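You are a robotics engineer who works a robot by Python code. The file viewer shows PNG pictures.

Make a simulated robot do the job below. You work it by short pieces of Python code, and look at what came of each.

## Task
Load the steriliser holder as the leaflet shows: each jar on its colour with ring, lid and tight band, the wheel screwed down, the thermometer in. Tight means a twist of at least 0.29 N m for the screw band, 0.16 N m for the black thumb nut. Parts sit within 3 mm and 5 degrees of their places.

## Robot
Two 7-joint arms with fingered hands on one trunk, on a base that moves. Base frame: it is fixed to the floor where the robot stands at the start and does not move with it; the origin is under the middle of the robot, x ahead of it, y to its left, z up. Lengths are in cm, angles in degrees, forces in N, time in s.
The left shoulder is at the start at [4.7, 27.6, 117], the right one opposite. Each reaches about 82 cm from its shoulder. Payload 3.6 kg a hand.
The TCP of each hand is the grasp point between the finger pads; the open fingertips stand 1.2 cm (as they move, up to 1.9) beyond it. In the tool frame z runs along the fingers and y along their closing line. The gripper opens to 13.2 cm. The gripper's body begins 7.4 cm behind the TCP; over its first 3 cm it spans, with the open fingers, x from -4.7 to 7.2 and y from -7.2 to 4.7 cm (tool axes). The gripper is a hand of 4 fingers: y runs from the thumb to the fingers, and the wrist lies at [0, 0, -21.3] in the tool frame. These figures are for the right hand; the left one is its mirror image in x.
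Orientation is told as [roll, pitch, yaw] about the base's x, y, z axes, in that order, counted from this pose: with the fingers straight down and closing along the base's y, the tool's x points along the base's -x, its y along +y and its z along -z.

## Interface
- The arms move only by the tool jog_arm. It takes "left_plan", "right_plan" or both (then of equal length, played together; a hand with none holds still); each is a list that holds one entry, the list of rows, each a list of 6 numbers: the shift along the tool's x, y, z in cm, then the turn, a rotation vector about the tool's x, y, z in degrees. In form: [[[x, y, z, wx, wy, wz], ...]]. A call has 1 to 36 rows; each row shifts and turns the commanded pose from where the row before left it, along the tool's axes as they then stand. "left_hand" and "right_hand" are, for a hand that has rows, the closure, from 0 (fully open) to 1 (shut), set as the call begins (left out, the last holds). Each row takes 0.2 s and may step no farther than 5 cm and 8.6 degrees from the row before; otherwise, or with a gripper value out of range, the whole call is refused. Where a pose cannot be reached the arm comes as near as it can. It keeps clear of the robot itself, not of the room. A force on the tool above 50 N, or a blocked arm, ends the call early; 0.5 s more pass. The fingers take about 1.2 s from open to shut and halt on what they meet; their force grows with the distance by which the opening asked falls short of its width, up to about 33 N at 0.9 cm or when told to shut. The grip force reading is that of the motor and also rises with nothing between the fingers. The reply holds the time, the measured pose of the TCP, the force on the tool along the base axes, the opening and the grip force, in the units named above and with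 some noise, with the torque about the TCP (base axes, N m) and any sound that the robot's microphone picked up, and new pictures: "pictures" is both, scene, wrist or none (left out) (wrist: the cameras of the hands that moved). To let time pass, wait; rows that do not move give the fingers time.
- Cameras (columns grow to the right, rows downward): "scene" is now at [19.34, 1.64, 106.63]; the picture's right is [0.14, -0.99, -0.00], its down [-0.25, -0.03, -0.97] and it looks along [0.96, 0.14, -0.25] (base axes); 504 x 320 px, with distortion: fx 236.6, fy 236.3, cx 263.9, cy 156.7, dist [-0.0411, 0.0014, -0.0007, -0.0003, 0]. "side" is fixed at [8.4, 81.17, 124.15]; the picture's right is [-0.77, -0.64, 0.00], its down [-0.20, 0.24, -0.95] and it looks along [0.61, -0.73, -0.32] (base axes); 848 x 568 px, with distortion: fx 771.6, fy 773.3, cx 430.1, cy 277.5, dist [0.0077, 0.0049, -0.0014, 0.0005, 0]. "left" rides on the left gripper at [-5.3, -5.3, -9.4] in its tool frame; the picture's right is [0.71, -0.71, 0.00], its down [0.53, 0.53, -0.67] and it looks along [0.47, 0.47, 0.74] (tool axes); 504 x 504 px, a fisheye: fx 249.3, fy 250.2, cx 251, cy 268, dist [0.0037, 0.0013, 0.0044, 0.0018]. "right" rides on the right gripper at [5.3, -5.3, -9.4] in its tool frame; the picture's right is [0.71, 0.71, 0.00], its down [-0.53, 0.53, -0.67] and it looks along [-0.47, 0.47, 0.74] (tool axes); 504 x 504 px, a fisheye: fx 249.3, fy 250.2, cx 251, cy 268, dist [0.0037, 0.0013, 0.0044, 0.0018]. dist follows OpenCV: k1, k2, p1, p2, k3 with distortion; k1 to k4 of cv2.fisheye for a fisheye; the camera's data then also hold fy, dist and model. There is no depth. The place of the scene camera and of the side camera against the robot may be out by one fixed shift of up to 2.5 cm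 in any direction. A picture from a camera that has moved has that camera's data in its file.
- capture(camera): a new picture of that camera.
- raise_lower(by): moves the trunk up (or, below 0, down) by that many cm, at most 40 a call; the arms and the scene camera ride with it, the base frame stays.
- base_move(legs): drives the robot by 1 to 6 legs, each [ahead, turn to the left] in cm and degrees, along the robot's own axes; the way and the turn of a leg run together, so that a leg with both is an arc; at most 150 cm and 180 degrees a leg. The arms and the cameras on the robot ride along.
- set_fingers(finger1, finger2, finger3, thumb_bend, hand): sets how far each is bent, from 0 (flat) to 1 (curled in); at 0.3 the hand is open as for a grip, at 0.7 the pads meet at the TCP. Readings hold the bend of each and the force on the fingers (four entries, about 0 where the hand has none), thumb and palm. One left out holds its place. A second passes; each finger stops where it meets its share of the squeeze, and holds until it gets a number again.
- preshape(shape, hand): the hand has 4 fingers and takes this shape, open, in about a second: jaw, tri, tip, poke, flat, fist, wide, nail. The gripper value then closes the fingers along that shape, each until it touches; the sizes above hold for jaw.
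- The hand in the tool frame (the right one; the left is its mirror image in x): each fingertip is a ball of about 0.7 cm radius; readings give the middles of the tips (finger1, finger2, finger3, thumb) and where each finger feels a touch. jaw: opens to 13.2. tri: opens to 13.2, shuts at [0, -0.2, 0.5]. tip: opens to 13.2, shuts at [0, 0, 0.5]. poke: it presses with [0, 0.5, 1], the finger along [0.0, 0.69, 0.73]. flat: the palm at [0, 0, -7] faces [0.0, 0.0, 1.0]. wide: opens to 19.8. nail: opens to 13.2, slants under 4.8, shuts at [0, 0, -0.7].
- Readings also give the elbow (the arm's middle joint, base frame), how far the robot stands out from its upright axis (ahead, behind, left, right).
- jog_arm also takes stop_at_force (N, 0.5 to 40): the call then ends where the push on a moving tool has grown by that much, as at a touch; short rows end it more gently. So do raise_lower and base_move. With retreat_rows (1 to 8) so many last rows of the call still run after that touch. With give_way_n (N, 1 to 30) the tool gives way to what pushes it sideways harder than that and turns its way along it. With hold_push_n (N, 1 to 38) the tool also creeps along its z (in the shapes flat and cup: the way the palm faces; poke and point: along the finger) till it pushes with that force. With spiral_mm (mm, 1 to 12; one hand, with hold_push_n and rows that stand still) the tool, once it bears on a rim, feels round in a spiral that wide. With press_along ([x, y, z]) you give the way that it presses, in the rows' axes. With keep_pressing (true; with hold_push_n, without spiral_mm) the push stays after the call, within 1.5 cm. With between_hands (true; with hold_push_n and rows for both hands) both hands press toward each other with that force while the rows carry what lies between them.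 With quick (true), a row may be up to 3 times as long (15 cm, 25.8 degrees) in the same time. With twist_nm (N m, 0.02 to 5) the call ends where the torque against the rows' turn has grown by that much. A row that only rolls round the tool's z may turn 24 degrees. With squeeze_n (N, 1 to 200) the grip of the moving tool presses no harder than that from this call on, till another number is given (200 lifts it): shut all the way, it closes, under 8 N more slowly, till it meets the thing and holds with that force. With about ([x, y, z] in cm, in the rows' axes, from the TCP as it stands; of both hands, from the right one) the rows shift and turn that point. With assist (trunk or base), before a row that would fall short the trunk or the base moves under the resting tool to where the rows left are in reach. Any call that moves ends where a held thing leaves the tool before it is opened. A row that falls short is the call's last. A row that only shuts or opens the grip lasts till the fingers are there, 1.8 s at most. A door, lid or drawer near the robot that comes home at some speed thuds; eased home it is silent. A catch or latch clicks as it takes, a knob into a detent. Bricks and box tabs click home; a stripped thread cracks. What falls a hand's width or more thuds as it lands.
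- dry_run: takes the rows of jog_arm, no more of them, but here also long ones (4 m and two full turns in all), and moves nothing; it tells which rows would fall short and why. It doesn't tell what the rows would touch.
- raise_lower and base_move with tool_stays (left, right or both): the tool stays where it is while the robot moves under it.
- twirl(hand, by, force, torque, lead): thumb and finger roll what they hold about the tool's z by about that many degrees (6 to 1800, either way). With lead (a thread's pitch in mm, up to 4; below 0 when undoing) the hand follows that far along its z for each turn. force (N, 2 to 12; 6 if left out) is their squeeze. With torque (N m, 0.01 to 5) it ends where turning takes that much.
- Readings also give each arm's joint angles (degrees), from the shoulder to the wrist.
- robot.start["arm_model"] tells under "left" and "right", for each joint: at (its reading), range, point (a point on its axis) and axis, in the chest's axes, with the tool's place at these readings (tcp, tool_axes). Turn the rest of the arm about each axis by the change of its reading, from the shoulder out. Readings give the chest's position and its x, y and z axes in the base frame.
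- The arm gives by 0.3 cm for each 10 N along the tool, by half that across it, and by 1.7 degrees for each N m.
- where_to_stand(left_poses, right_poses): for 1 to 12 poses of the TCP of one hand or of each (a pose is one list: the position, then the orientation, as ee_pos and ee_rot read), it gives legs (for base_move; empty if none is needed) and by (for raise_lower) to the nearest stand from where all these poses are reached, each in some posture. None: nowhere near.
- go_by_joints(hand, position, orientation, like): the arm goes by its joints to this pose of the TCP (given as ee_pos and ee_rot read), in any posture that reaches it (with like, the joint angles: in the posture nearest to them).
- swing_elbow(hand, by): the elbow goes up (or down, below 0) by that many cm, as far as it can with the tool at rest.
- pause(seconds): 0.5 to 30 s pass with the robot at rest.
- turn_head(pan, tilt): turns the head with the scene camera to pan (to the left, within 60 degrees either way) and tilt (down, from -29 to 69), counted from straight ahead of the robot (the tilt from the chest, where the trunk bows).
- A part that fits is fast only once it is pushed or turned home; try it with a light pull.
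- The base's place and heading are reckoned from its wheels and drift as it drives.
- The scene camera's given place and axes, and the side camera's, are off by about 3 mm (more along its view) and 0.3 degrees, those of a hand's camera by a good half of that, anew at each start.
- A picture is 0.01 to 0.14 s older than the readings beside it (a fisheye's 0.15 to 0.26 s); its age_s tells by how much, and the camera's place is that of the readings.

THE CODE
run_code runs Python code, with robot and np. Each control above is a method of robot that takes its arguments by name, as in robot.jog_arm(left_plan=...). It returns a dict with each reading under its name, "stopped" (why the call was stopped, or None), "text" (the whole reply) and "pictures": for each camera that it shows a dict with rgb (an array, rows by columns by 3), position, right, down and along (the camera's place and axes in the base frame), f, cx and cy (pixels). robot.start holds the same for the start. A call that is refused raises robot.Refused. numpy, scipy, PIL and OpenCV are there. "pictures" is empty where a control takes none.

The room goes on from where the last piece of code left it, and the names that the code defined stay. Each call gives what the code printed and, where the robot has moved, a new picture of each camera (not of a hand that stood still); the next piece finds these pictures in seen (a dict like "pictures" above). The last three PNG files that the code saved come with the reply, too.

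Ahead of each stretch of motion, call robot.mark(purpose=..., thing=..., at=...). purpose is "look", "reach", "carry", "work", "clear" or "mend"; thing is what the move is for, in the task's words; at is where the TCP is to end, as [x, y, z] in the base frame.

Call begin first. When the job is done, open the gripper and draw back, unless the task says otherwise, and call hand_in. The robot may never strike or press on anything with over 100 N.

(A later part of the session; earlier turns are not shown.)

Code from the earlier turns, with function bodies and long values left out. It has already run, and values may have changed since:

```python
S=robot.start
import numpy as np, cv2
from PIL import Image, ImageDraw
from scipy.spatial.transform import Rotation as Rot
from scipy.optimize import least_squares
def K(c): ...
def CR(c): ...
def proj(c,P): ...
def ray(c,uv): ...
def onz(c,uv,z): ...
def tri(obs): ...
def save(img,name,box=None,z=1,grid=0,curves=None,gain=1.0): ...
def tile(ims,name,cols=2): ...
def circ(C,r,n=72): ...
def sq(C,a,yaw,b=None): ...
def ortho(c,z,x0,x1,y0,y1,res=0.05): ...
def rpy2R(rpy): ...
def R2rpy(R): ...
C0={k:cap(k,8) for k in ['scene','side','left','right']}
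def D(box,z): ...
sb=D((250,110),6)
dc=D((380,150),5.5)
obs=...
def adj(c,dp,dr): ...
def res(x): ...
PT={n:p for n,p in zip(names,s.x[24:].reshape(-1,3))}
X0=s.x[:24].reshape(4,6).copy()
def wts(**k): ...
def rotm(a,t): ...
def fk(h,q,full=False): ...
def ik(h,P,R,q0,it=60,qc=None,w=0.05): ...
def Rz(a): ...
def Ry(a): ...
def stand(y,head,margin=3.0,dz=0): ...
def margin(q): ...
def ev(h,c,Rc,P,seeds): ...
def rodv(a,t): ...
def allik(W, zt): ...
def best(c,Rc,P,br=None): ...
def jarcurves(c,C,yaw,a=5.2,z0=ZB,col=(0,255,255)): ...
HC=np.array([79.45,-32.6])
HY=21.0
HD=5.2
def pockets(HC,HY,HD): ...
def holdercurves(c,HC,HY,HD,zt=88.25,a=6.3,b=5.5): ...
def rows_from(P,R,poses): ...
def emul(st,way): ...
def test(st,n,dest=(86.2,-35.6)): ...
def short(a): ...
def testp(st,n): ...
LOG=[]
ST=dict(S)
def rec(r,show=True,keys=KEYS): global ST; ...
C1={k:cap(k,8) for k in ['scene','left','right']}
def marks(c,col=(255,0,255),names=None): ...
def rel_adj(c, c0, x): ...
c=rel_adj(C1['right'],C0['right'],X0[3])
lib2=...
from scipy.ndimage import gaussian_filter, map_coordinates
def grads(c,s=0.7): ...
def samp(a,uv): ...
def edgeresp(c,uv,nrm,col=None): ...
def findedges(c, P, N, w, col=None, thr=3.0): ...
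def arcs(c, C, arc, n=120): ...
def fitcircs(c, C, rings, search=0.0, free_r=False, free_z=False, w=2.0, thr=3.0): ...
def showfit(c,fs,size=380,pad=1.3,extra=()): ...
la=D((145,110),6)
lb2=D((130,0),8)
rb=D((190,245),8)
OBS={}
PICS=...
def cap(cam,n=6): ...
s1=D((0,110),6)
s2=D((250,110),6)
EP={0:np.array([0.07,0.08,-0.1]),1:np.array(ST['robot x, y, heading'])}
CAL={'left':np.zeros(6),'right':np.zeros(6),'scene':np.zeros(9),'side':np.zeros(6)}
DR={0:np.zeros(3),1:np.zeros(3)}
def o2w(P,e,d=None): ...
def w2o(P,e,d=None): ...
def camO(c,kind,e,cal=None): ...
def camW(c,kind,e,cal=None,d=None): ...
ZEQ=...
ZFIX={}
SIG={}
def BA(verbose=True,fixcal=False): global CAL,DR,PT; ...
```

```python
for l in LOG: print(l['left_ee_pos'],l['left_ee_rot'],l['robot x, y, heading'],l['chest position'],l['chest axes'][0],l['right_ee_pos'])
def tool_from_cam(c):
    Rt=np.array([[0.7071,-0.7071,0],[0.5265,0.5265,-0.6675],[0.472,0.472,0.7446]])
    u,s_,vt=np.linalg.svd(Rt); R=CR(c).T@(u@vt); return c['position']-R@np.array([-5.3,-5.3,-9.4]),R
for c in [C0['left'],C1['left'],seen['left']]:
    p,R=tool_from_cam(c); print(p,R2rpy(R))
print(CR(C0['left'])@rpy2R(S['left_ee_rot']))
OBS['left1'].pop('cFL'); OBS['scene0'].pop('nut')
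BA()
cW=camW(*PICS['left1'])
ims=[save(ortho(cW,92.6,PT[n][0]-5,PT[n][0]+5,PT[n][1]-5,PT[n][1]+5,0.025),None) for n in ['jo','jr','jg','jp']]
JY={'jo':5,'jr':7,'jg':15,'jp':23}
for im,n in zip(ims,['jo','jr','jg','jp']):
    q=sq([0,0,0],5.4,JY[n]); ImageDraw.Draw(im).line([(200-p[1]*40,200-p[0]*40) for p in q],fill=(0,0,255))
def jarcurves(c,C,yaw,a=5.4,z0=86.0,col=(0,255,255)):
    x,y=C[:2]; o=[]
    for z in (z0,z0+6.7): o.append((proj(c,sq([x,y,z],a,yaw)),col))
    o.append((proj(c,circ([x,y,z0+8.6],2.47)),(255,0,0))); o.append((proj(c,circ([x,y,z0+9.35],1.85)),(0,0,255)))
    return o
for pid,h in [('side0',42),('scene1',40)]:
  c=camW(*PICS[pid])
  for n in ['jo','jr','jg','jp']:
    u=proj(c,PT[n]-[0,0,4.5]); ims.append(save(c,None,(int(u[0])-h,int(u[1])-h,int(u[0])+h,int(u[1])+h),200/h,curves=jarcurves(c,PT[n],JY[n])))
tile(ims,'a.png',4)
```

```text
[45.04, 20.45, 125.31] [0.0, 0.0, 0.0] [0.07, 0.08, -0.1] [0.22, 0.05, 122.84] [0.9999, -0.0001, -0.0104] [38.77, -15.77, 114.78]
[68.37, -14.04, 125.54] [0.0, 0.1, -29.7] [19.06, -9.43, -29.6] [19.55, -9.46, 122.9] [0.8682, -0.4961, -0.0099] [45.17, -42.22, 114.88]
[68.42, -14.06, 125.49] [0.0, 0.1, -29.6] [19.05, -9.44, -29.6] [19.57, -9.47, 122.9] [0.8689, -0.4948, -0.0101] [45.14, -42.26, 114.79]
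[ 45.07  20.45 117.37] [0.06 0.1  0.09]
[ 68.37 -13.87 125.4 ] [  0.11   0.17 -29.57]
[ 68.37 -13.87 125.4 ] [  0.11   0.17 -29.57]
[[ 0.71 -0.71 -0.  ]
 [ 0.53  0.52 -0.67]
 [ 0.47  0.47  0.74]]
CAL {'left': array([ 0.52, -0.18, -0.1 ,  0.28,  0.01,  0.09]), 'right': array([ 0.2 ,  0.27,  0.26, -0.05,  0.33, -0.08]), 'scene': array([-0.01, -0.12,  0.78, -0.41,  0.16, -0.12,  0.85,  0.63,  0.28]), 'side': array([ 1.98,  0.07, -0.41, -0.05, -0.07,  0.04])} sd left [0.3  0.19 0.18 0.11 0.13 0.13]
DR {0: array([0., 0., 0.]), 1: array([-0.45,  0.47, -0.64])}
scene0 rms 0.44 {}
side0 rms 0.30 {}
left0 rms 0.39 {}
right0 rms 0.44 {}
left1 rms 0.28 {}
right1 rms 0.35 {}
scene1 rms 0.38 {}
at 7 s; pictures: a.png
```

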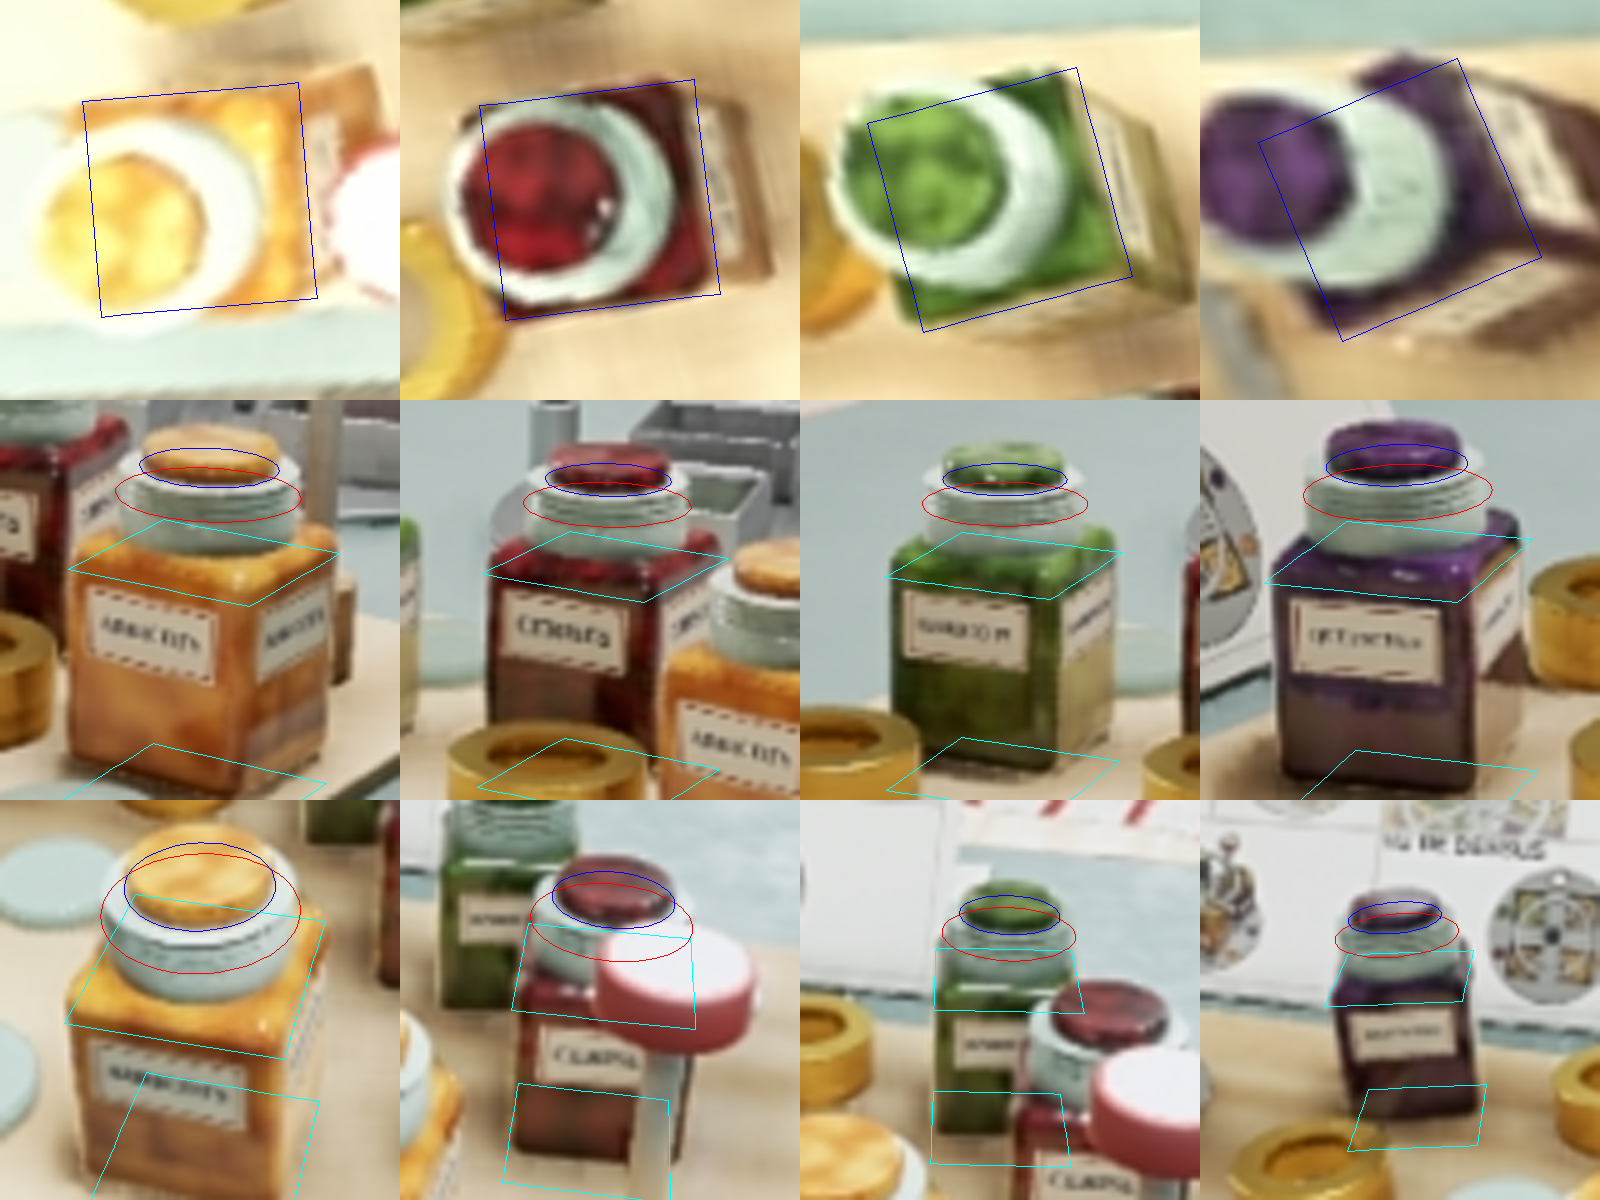

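```python
src=r'''
def BA(verbose=True,only=None):
    global PT,CAL,DR
    pids=[p for p in OBS if OBS[p]]
    names=sorted({n for p in pids for n in OBS[p]}); eps=[e for e in DR if e!=0]
    for n in names:
        if n not in PT:
            ob=[(camW(*PICS[p]),OBS[p][n]) for p in pids if n in OBS[p]]
            PT[n]=tri(ob)[0] if len(ob)>1 else onz(ob[0][0],ob[0][1],86)
    ix={n:i for i,n in enumerate(names)}
    x0=np.r_[CAL['left'],CAL['right'],CAL['scene'],CAL['side'],np.ravel([DR[e] for e in eps]),np.ravel([PT[n] for n in names])]
    o=27+3*len(eps)
    def un(x): return {'left':x[:6],'right':x[6:12],'scene':x[12:21],'side':x[21:27]},{0:np.zeros(3),**{e:x[27+3*i:30+3*i] for i,e in enumerate(eps)}},x[o:].reshape(-1,3)
    ob={p:([ix[n] for n in OBS[p]],np.array(list(OBS[p].values())),np.array([SIG.get((p,n),SIG.get(p,0.5)) for n in OBS[p]])) for p in pids}
    lite={p:{k:v for k,v in PICS[p][0].items() if k in('position','right','down','along','f','fy','cx','cy','dist','model')} for p in ob}
    def f(x):
        cal,dr,P=un(x); r=[]
        for p,(ii,uv,sg) in ob.items():
            _,kind,e=PICS[p]; q=((proj(camW(lite[p],kind,e,cal,dr[e]),P[ii])-uv)/sg[:,None]).ravel()
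            r.append(q/(1+(q/2.5)**2)**.25)
        r+=[x[:12]/np.tile([.17,.17,.2,.17,.17,.17],2),x[12:21]/[.3,.3,.4,.3,.3,.3,1.5,1.5,1.5],x[21:27]/[1.5,1.5,1.5,.3,.3,.3],x[27:o]/5]
        for g in ZEQ:
            z=np.array([P[ix[n],2] for n in g if n in ix]); r.append((z-z.mean())/0.02)
        for n,z in ZFIX.items(): r.append([(P[ix[n],2]-z)/0.03])
        r.append((x[o:]-x0[o:])/5)
        return np.concatenate(r)
    s=least_squares(f,x0,max_nfev=12,x_scale='jac')
    CAL,DR,P=un(s.x); PT.update({n:P[ix[n]] for n in names})
    sd=np.sqrt(np.diag(np.linalg.inv(s.jac.T@s.jac)))
    if verbose:
        print('CAL',CAL,'sd left',sd[:6]); print('DR',DR)
        for p,(ii,uv,sg) in ob.items():
            if only and p not in only: continue
            e=np.linalg.norm(proj(camW(*PICS[p]),P[ii])-uv,axis=1); print(p,'rms %.2f'%np.sqrt(np.mean(e**2)),{n:float(round(v,1)) for n,v in zip(OBS[p],e) if v>1.0})
    return s
def pose(): return np.array(ST['left_ee_pos'],float),rpy2R(ST['left_ee_rot'])
def path(way,yaw=None,v=4.0,blend=4.0,vend=0.7,v0=1.2,start=None,rot_by=0.85,rot_from=0.0,R1=None,acc=1.3):
    # rounded polyline from the present pose through the way points, eased at both ends
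    P0,Ra=start if start is not None else pose()
    pts=[P0]+[np.array(w,float) for w in way]; cur=[pts[0]]
    for i in range(1,len(pts)-1):
        a,b,c_=pts[i-1],pts[i],pts[i+1]; l1=np.linalg.norm(b-a); l2=np.linalg.norm(c_-b)
        d1=min(blend,l1*0.5); d2=min(blend,l2*0.5); p=b+(a-b)/l1*d1; q=b+(c_-b)/l2*d2
        cur+=list(np.linspace(cur[-1],p,20)[1:]); cur+=[(1-t)**2*p+2*t*(1-t)*b+t*t*q for t in np.linspace(0,1,20)[1:]]
    cur+=list(np.linspace(cur[-1],pts[-1],20)[1:]); cur=np.array(cur)
    s=np.r_[0,np.cumsum(np.linalg.norm(np.diff(cur,axis=0),axis=1)+1e-9)]; L=s[-1]
    if R1 is None:
        y0=R2rpy(Ra)[2]; yaw=y0 if yaw is None else yaw; R1=rpy2R([0,0,yaw])
    rv=Rot.from_matrix(R1@Ra.T).as_rotvec(); ang=np.degrees(np.linalg.norm(rv))
    g=np.linspace(0,L,400); vv=np.minimum(v,np.minimum(np.sqrt(v0**2+2*acc*g),np.sqrt(vend**2+2*acc*(L-g))))
    tt=np.r_[0,np.cumsum(np.diff(g)/(0.5*(vv[1:]+vv[:-1])))]
    n=max(int(np.ceil(tt[-1])),int(np.ceil(ang*1.25/8.3/(rot_by-rot_from))),1)
    u=np.arange(1,n+1)/n; ss=np.interp(u*tt[-1],tt,g)
    w=np.clip((u-rot_from)/(rot_by-rot_from),0,1); w=0.5*w+0.5*w*w*(3-2*w)
    poses=[(np.array([np.interp(x,s,cur[:,k]) for k in range(3)]),Rot.from_rotvec(rv*k_).as_matrix()@Ra) for x,k_ in zip(ss,w)]
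    return rows_from(P0,Ra,poses)
def dry(rows):
    a=robot.dry_run(left_plan=[rows]).get('left hand would fall short'); return a
def jog(rows,show=True,check=True,**k):
    if check and np.abs(np.array(rows)).sum()>3:
        a=dry(rows)
        if a: raise RuntimeError('would fall short: '+str(a))
    return rec(robot.jog_arm(left_plan=[rows],**k),show)
ZERO=[0.]*6
'''
open('lib3.py','w').write(src); exec(src)
BA(); E=1
for n in ['jo','jr','jg','jp','cFR','therm','rod','pr']: print(n,PT[n],w2o(PT[n],E))
t=w2o(PT['jo'],E)
rows=path([[t[0]+1,t[1]-1,110],[t[0],t[1],103]],yaw=5.6); print(np.array(rows))
robot.mark(purpose='reach',thing='orange jar',at=[t[0],t[1],94.3])
r=jog(rows,left_hand=0.45)
```

```text
CAL {'left': array([ 0.37, -0.17, -0.15,  0.26,  0.04,  0.13]), 'right': array([ 0.21,  0.27,  0.27, -0.1 ,  0.29, -0.08]), 'scene': array([-0.01, -0.17,  0.75, -0.4 ,  0.19, -0.11,  0.87,  0.7 ,  0.23]), 'side': array([ 2.04,  0.27, -0.42, -0.03, -0.04,  0.05])} sd left [0.14 0.14 0.15 0.09 0.12 0.11]
DR {0: array([0., 0., 0.]), 1: array([-0.46,  0.46, -0.64])}
scene0 rms 0.46 {}
side0 rms 0.30 {}
left0 rms 0.41 {}
right0 rms 0.45 {}
left1 rms 0.30 {}
right1 rms 0.33 {}
scene1 rms 0.39 {}
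jo [60.37 -0.1  96.01] [60.74 -0.1  96.01]
jr [70.36 -5.43 96.  ] [70.78 -5.31 96.  ]
jg [77.85 -0.65 96.  ] [78.22 -0.45 96.  ]
jp [77.33 17.06 95.99] [77.49 17.26 95.99]
cFR [ 56.88 -14.04  86.92] [ 57.4  -14.07  86.92]
therm [61.32 -7.88 98.84] [61.77 -7.86 98.84]
rod [ 78.47 -31.77  99.57] [ 79.18 -31.56  99.57]
pr [ 71.73 -28.83  86.8 ] [ 72.41 -28.69  86.8 ]
[[ 1.04  0.68  1.32  0.   -0.01 -3.12]
 [ 1.69  1.24  2.24  0.   -0.01 -4.46]
 [ 2.03  1.75  2.85  0.   -0.01 -5.32]
 [ 1.87  1.94  2.87  0.   -0.02 -5.71]
 [ 1.67  2.12  2.87  0.   -0.02 -5.62]
 [ 1.34  2.01  3.09  0.   -0.01 -5.07]
 [ 0.76  1.13  3.45  0.   -0.01 -4.04]
 [ 0.34  0.39  2.52  0.   -0.01 -1.86]
 [ 0.17  0.2   1.29  0.    0.    0.  ]]
clock 9.6; stopped None; ee_pos [60.73, 0.03, 103.09]; ee_rot [0.1, 0.2, 5.3]; contact_force [-0.3, 0.0, 0.7]; wrist_torque [-0.02, -0.02, 0.02]; opening 7.2; finger_force 0.1; finger forces [0.1, 0.0, 0.1, 0.1, 0.0, 0.1]; fingertips [[-4.34, -0.01, 0.55], [-0.02, 4.29, 0.44], [4.29, -0.03, 0.5], [0.05, -4.35, 0.47]]; joint angles [74.5, 82.4, -72.1, 137.8, -86.5, 80.8, 16.4]; 
  * left joints allow a turn about the tool's z of [180.0, -150.0]
at 10 s; pictures: scene, left, side
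```

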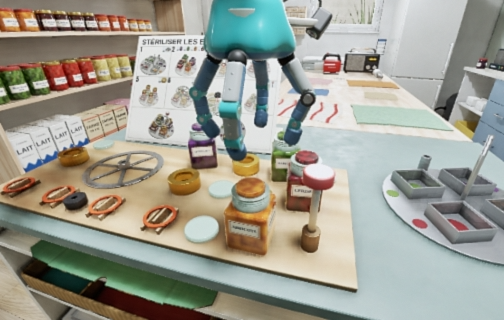

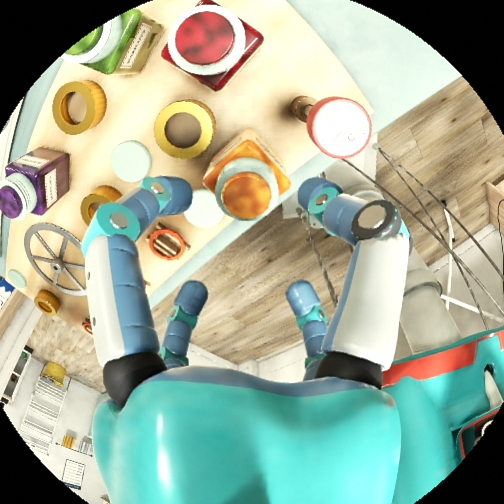

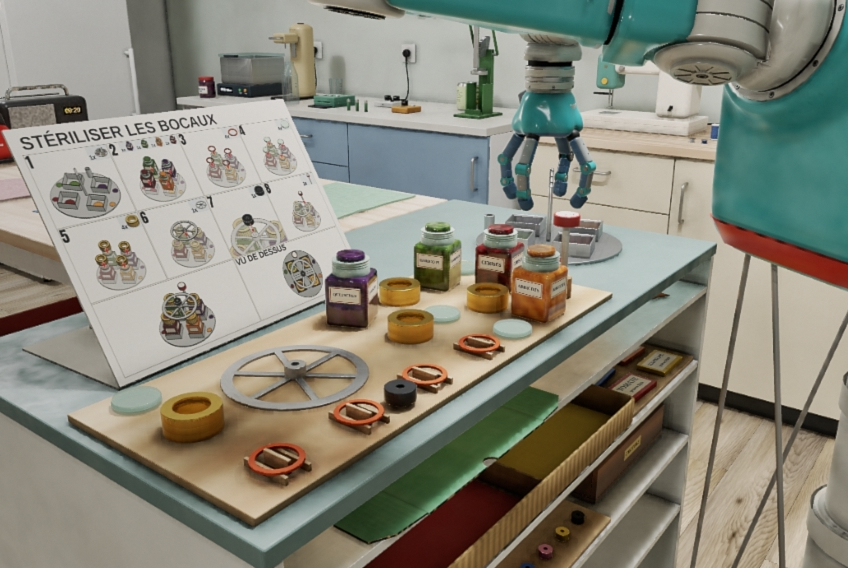

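```python
C2={k:cap(k,6) for k in ['scene','left','side']}
p,R=tool_from_cam(C2['left']); print(p,R2rpy(R))
PICS['left2']=(C2['left'],'left',1); c=camW(*PICS['left2'])
save(c,'a.png',(0,0,400,330),3.8,grid=0,curves=marks(c))
P,R=pose(); tips=[o2w(P+R@t,1) for t in ST['left_fingertips']]
cs=camW(C2['side'],'side',1); cc=camW(C2['scene'],'scene',1)
tile([save(cs,None,(480,80,620,240),5.5,curves=[(proj(cs,t)[None],(255,0,0)) for t in tips]),save(cc,None,(180,0,350,200),4.4,curves=[(proj(cc,t)[None],(255,0,0)) for t in tips])],'b.png')
```

```text
[ 60.68   0.26 103.12] [0.11 0.15 5.36]
at 10 s; pictures: a.png, b.png
```

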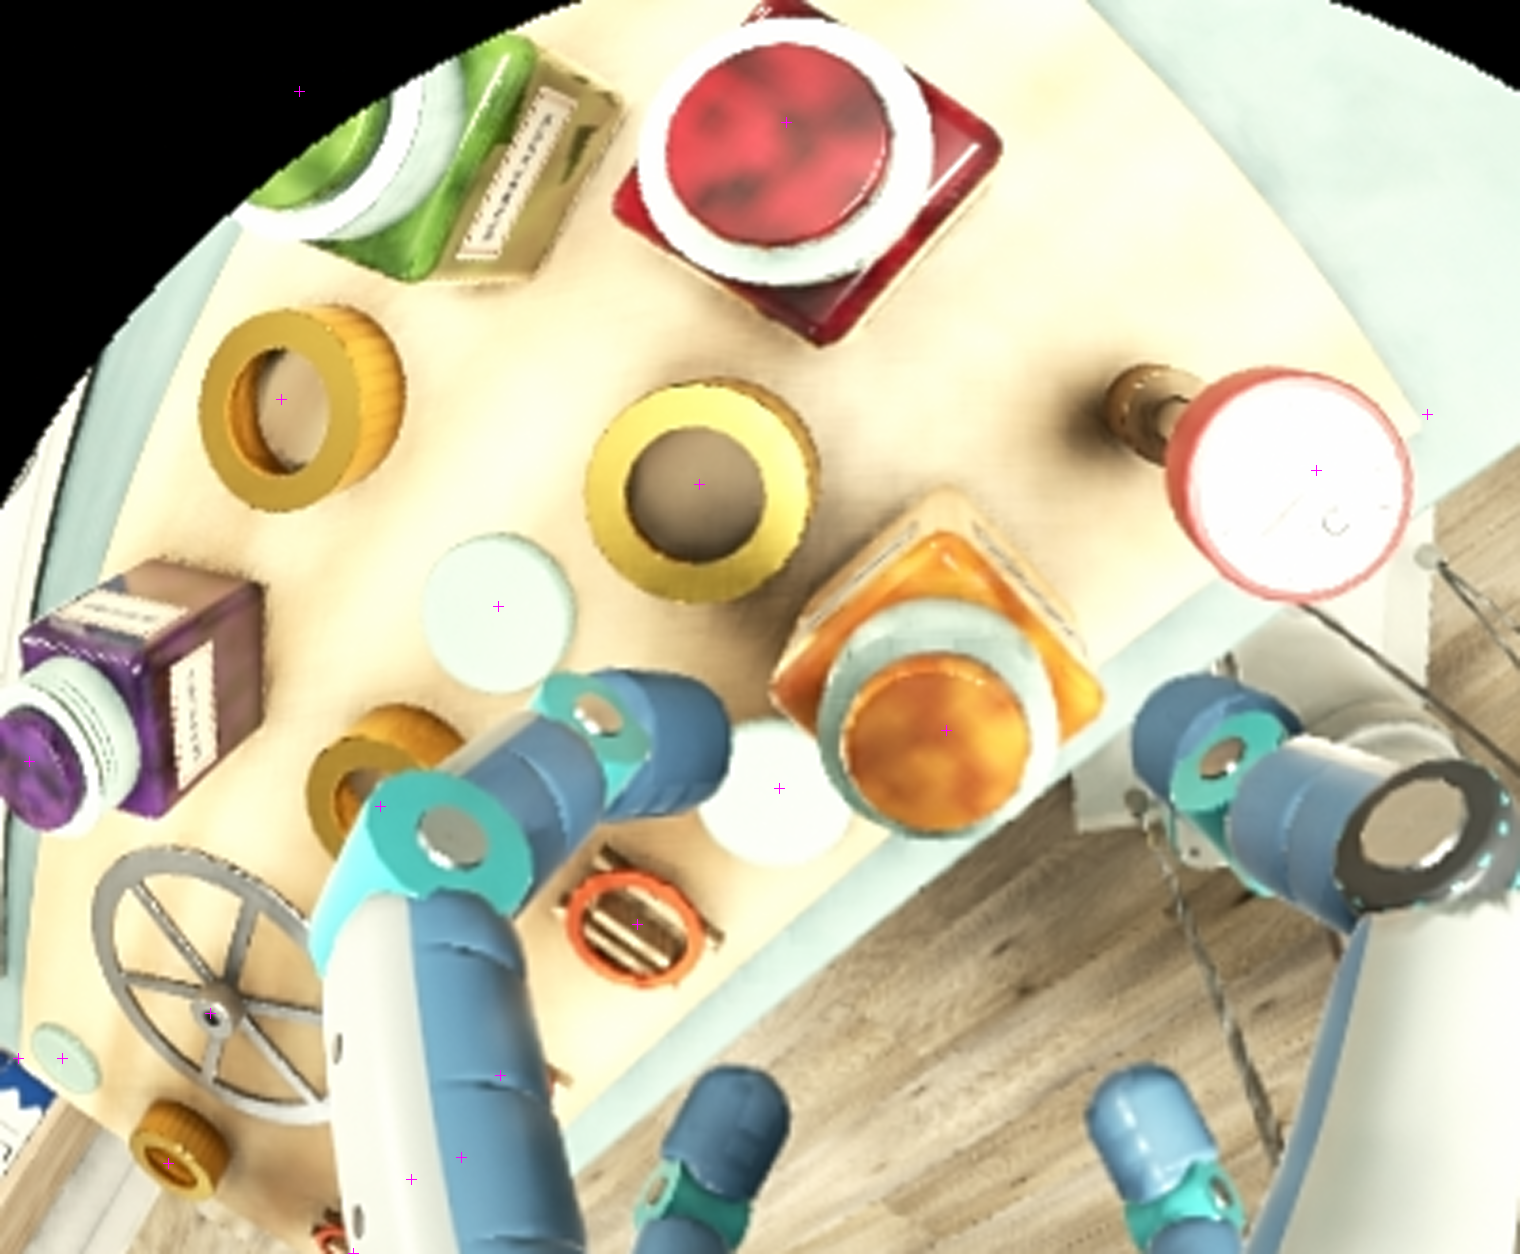

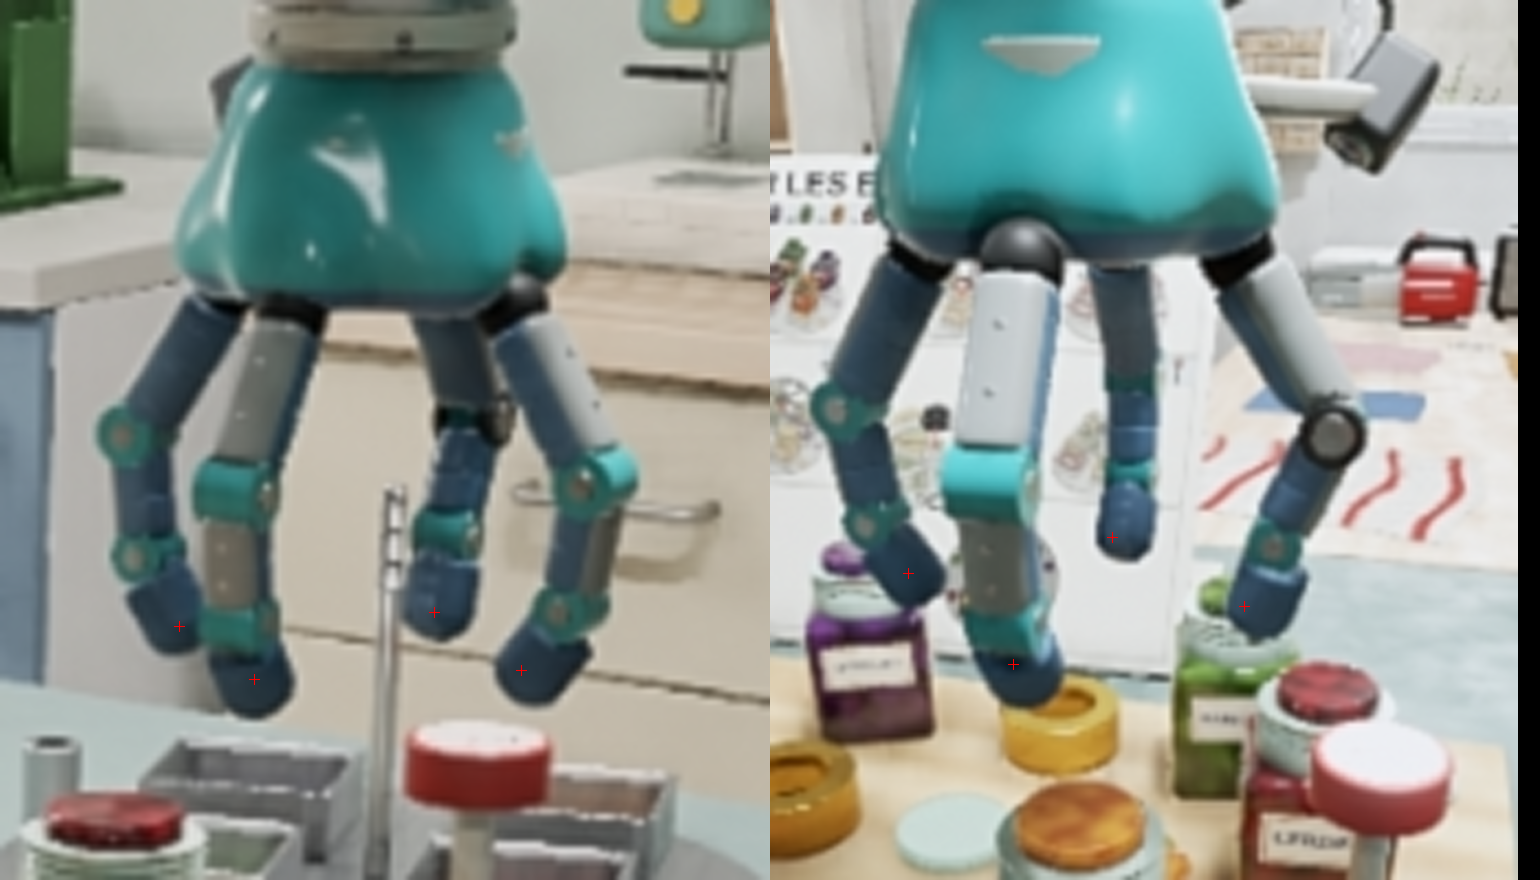

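```python
l2=D((0,0),3.8)
man=dict(jo=(937,742),jr=(778,143),bD=(696,494),bC=(279,409),therm=(1296,492),l2=(498,612),r4=(635,928),hub=(212,1018),bA=(167,1168),l1=(63,1058),jp=(28,770),cFR=(1420,432))
OBS['left2']={n:l2(*p) for n,p in man.items()}
BA(only=['left2'])
MOD={'jar':[(1.85,-0.05,None,None)],'band':[(1.75,0,None,None),(2.85,0,(95,265),None)],'lid':[(2.47,-0.05,(95,265),None),(2.47,-0.7,(-80,80),None)],'ring':[(2.48,-0.05,(95,265)),(2.48,-0.25,(-80,80)),(1.95,-0.05,(-80,80))],'therm':[(1.7,0)]}
c=camW(*PICS['left2']); ims=[]
for n,m in [('jo','jar'),('jr','jar'),('bD','band'),('bC','band'),('therm','therm'),('l2','lid'),('r4','ring'),('jp','jar')]:
    f=fitcircs(c,PT[n],MOD[m],search=0.3,free_r=(m in('jar','band','therm'))); print(n,f['C'],f['C']-PT[n],f['r'],round(f['inl'],2),round(f['rms'],2),f['uv']-OBS['left2'][n]); ims.append(showfit(c,f))
tile(ims,'a.png',4)
for n in ['jo','jr','bD','cFR','therm','rod','pr']: print(n,PT[n],w2o(PT[n],E))
```

```text
CAL {'left': array([ 0.64, -0.09, -0.12,  0.15,  0.14,  0.07]), 'right': array([ 0.32,  0.05,  0.06, -0.  ,  0.32, -0.06]), 'scene': array([-0.07, -0.16,  0.82, -0.42,  0.16, -0.11,  0.38,  0.51,  0.22]), 'side': array([ 1.49,  0.42, -0.36, -0.06, -0.1 ,  0.01])} sd left [0.11 0.11 0.12 0.07 0.09 0.1 ]
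DR {0: array([0., 0., 0.]), 1: array([-0.31,  0.12, -0.62])}
left2 rms 0.63 {'cFR': 1.6}
jo [60.1  -0.15 95.9 ] [-0.03  0.08  0.  ] [1.88] 0.76 0.33 [-0.54  1.06]
jr [70.13 -5.51 95.9 ] [-0.    0.04  0.  ] [1.8] 1.0 0.2 [-0.49  0.38]
bD [66.94  1.79 89.29] [0.01 0.06 0.  ] [1.77 2.85] 1.0 0.16 [-0.63  0.44]
bC [77.64  7.66 89.29] [0.   0.09 0.  ] [1.73 2.87] 0.99 0.23 [-0.31  0.84]
therm [61.08 -8.   98.72] [ 0.02 -0.03  0.  ] [1.68] 0.9 0.28 [ 0.76 -0.92]
l2 [69.02  9.06 87.53] [-0.    0.21  0.  ] [2.47 2.47] 0.85 0.37 [-1.29  1.63]
r4 [58.86 14.48 87.94] [-0.17  0.27  0.  ] [2.48 2.48 1.95] 0.59 0.4 [-0.3   2.24]
jp [76.88 16.66 95.89] [-0.28 -0.39  0.  ] [1.81] 0.51 0.28 [ 2.99 -1.04]
jo [60.13 -0.23 95.9 ] [60.34  0.09 95.9 ]
jr [70.13 -5.55 95.9 ] [70.4  -5.12 95.9 ]
bD [66.93  1.72 89.29] [67.12  2.12 89.29]
cFR [ 56.55 -14.19  86.81] [ 56.91 -13.9   86.81]
therm [61.06 -7.97 98.72] [61.35 -7.63 98.72]
rod [ 78.33 -32.01  99.46] [ 78.88 -31.49  99.46]
pr [ 71.59 -29.08  86.63] [ 72.1  -28.63  86.63]
at 10 s; pictures: a.png
```

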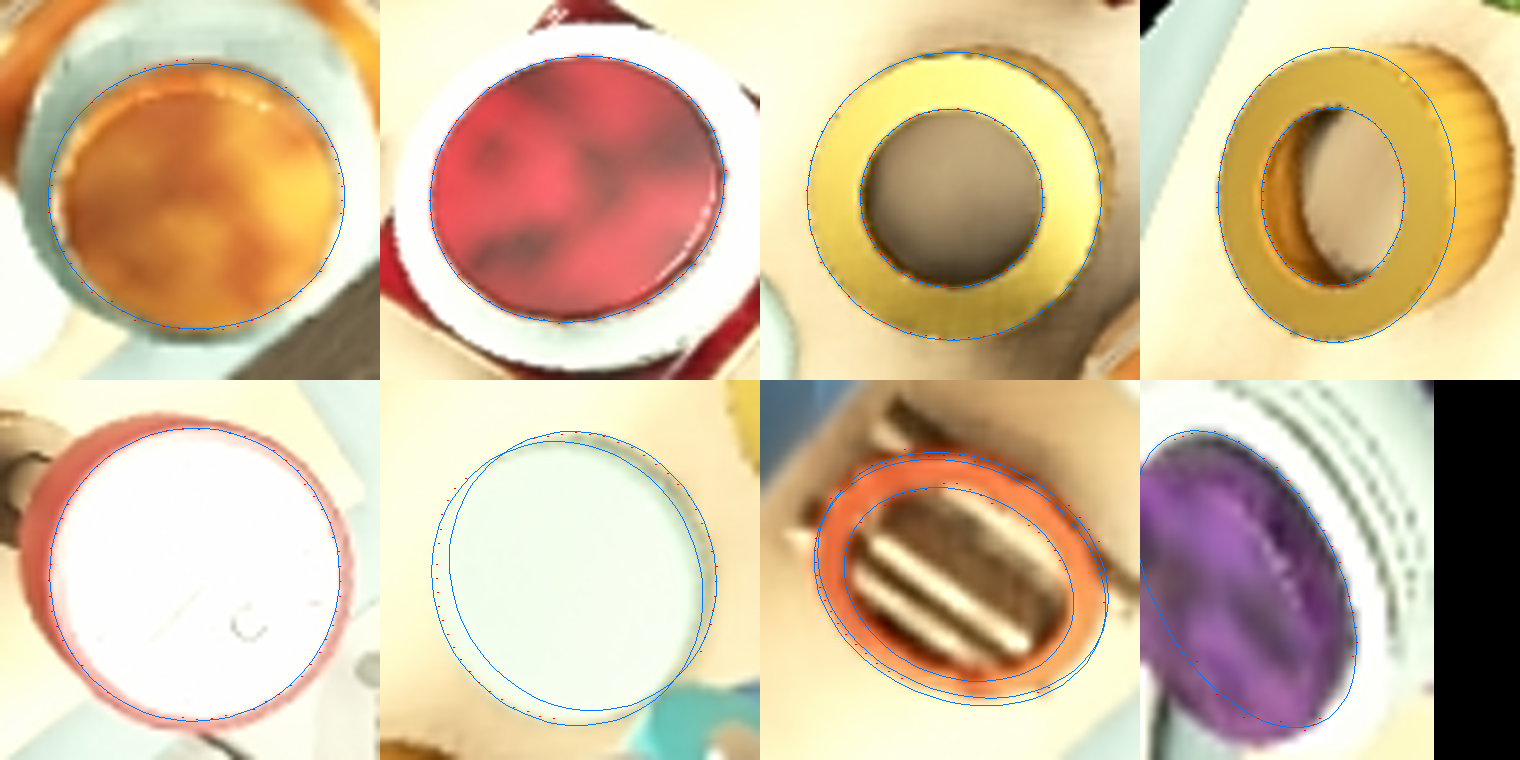

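```python
P,R=pose()
rows=path([[P[0]-0.1,P[1]-0.02,95.0]],yaw=-21,v=1.6,v0=0.5,vend=0.6,rot_by=0.6)
print(len(rows))
r=jog(rows)
C3={k:cap(k,3) for k in ['left']}
r=jog([ZERO],left_hand=1.0,squeeze_n=15)
print(r['left_bend'])
```

```text
7
clock 11.5; stopped None; ee_pos [60.38, -0.38, 95.87]; ee_rot [-2.0, -0.7, -21.2]; contact_force [-1.9, 0.1, 26.2]; wrist_torque [-1.01, 0.41, -0.08]; opening 7.35; finger_force 0.1; finger forces [0.0, 0.0, 0.0, 0.1, 27.7, 0.0]; fingertips [[-4.34, -0.01, 0.55], [-0.02, 4.29, 0.44], [4.29, -0.03, 0.5], [-0.02, -4.34, 0.4]]; joint angles [64.4, 78.3, -76.5, 136.5, -100.9, 73.8, -8.2]; 
  * left_touch [None, None, None, [-0.02, -4.36, 0.73]]
  * left joints allow a turn about the tool's z of [160.0, -180.0]
clock 13.4; stopped None; ee_pos [60.39, -0.37, 95.85]; ee_rot [-2.1, -0.6, -21.3]; contact_force [-2.0, -0.4, 24.4]; wrist_torque [-1.0, 0.37, -0.09]; opening 5.57; finger_force 0.1; finger forces [0.2, 0.0, 0.0, 0.1, 26.5, 0.0]; fingertips [[-2.82, -0.08, 0.48], [-0.01, 2.22, 0.46], [2.22, -0.02, 0.48], [0.0, -4.22, 0.25]]; joint angles [64.3, 78.4, -76.4, 136.5, -100.9, 73.6, -8.3]; 
  * left_mean force [-2.43, 0.24, 24.66]
  * left_touch [[-2.53, -0.51, 0.65], None, None, [0.01, -4.33, 0.68]]
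  * right_mean force [-0.06, -0.02, 0.21]
  * left joints allow a turn about the tool's z of [160.0, -180.0]
[0.57, 0.61, 0.61, 0.44]
at 13 s; pictures: scene, left, side
```

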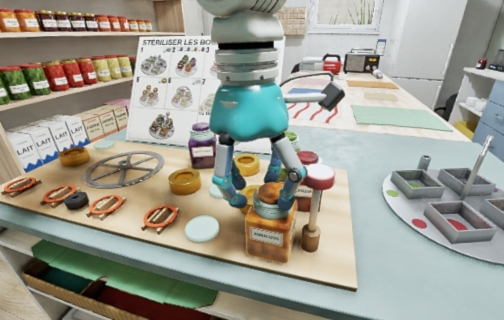

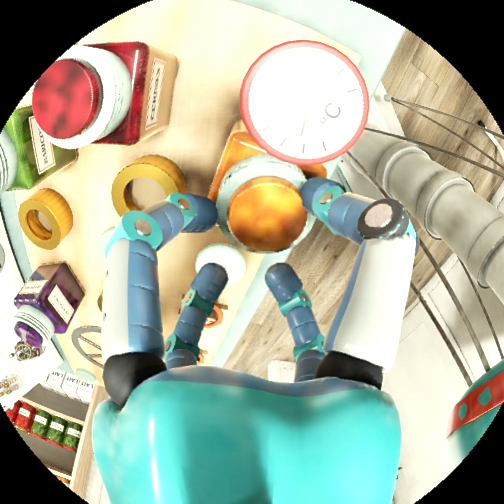

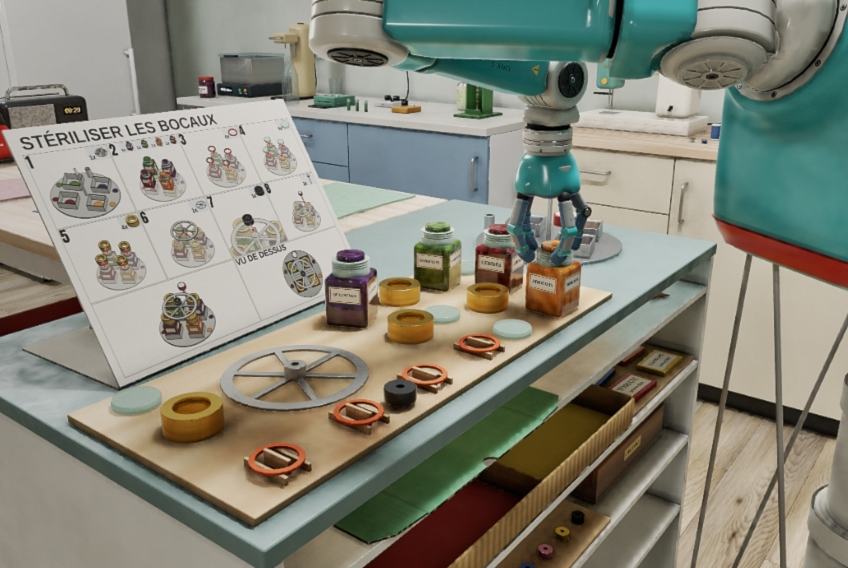

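```python
C4={k:cap(k,6) for k in ['scene','left','side']}
tile([save(C3['left'],None,(120,90,400,370),2.7),save(C4['left'],None,(120,90,400,370),2.7)],'a.png')
tile([save(C2['side'],None,(490,190,610,330),5.5),save(C4['side'],None,(490,190,610,330),5.5),save(C2['scene'],None,(210,145,330,280),5.5),save(C4['scene'],None,(210,145,330,280),5.5)],'b.png')
print(np.array(rows))
for cc in [C3['left'],C4['left']]:
    p,R=tool_from_cam(cc); print(p,R2rpy(R))
```

```text
[[ 0.01 -0.    0.81  0.01 -0.04  5.01]
 [ 0.01 -0.    1.28  0.01 -0.06  7.36]
 [ 0.01 -0.01  1.28  0.02 -0.06  7.57]
 [ 0.01 -0.01  1.28  0.01 -0.05  5.65]
 [ 0.01 -0.01  1.28  0.   -0.01  0.71]
 [ 0.01 -0.01  1.28  0.    0.    0.  ]
 [ 0.01 -0.01  0.89  0.    0.    0.  ]]
[60.27 -0.27 95.85] [ -1.89  -0.62 -21.34]
[60.29 -0.26 95.83] [ -2.02  -0.61 -21.33]
at 13 s; pictures: a.png, b.png
```

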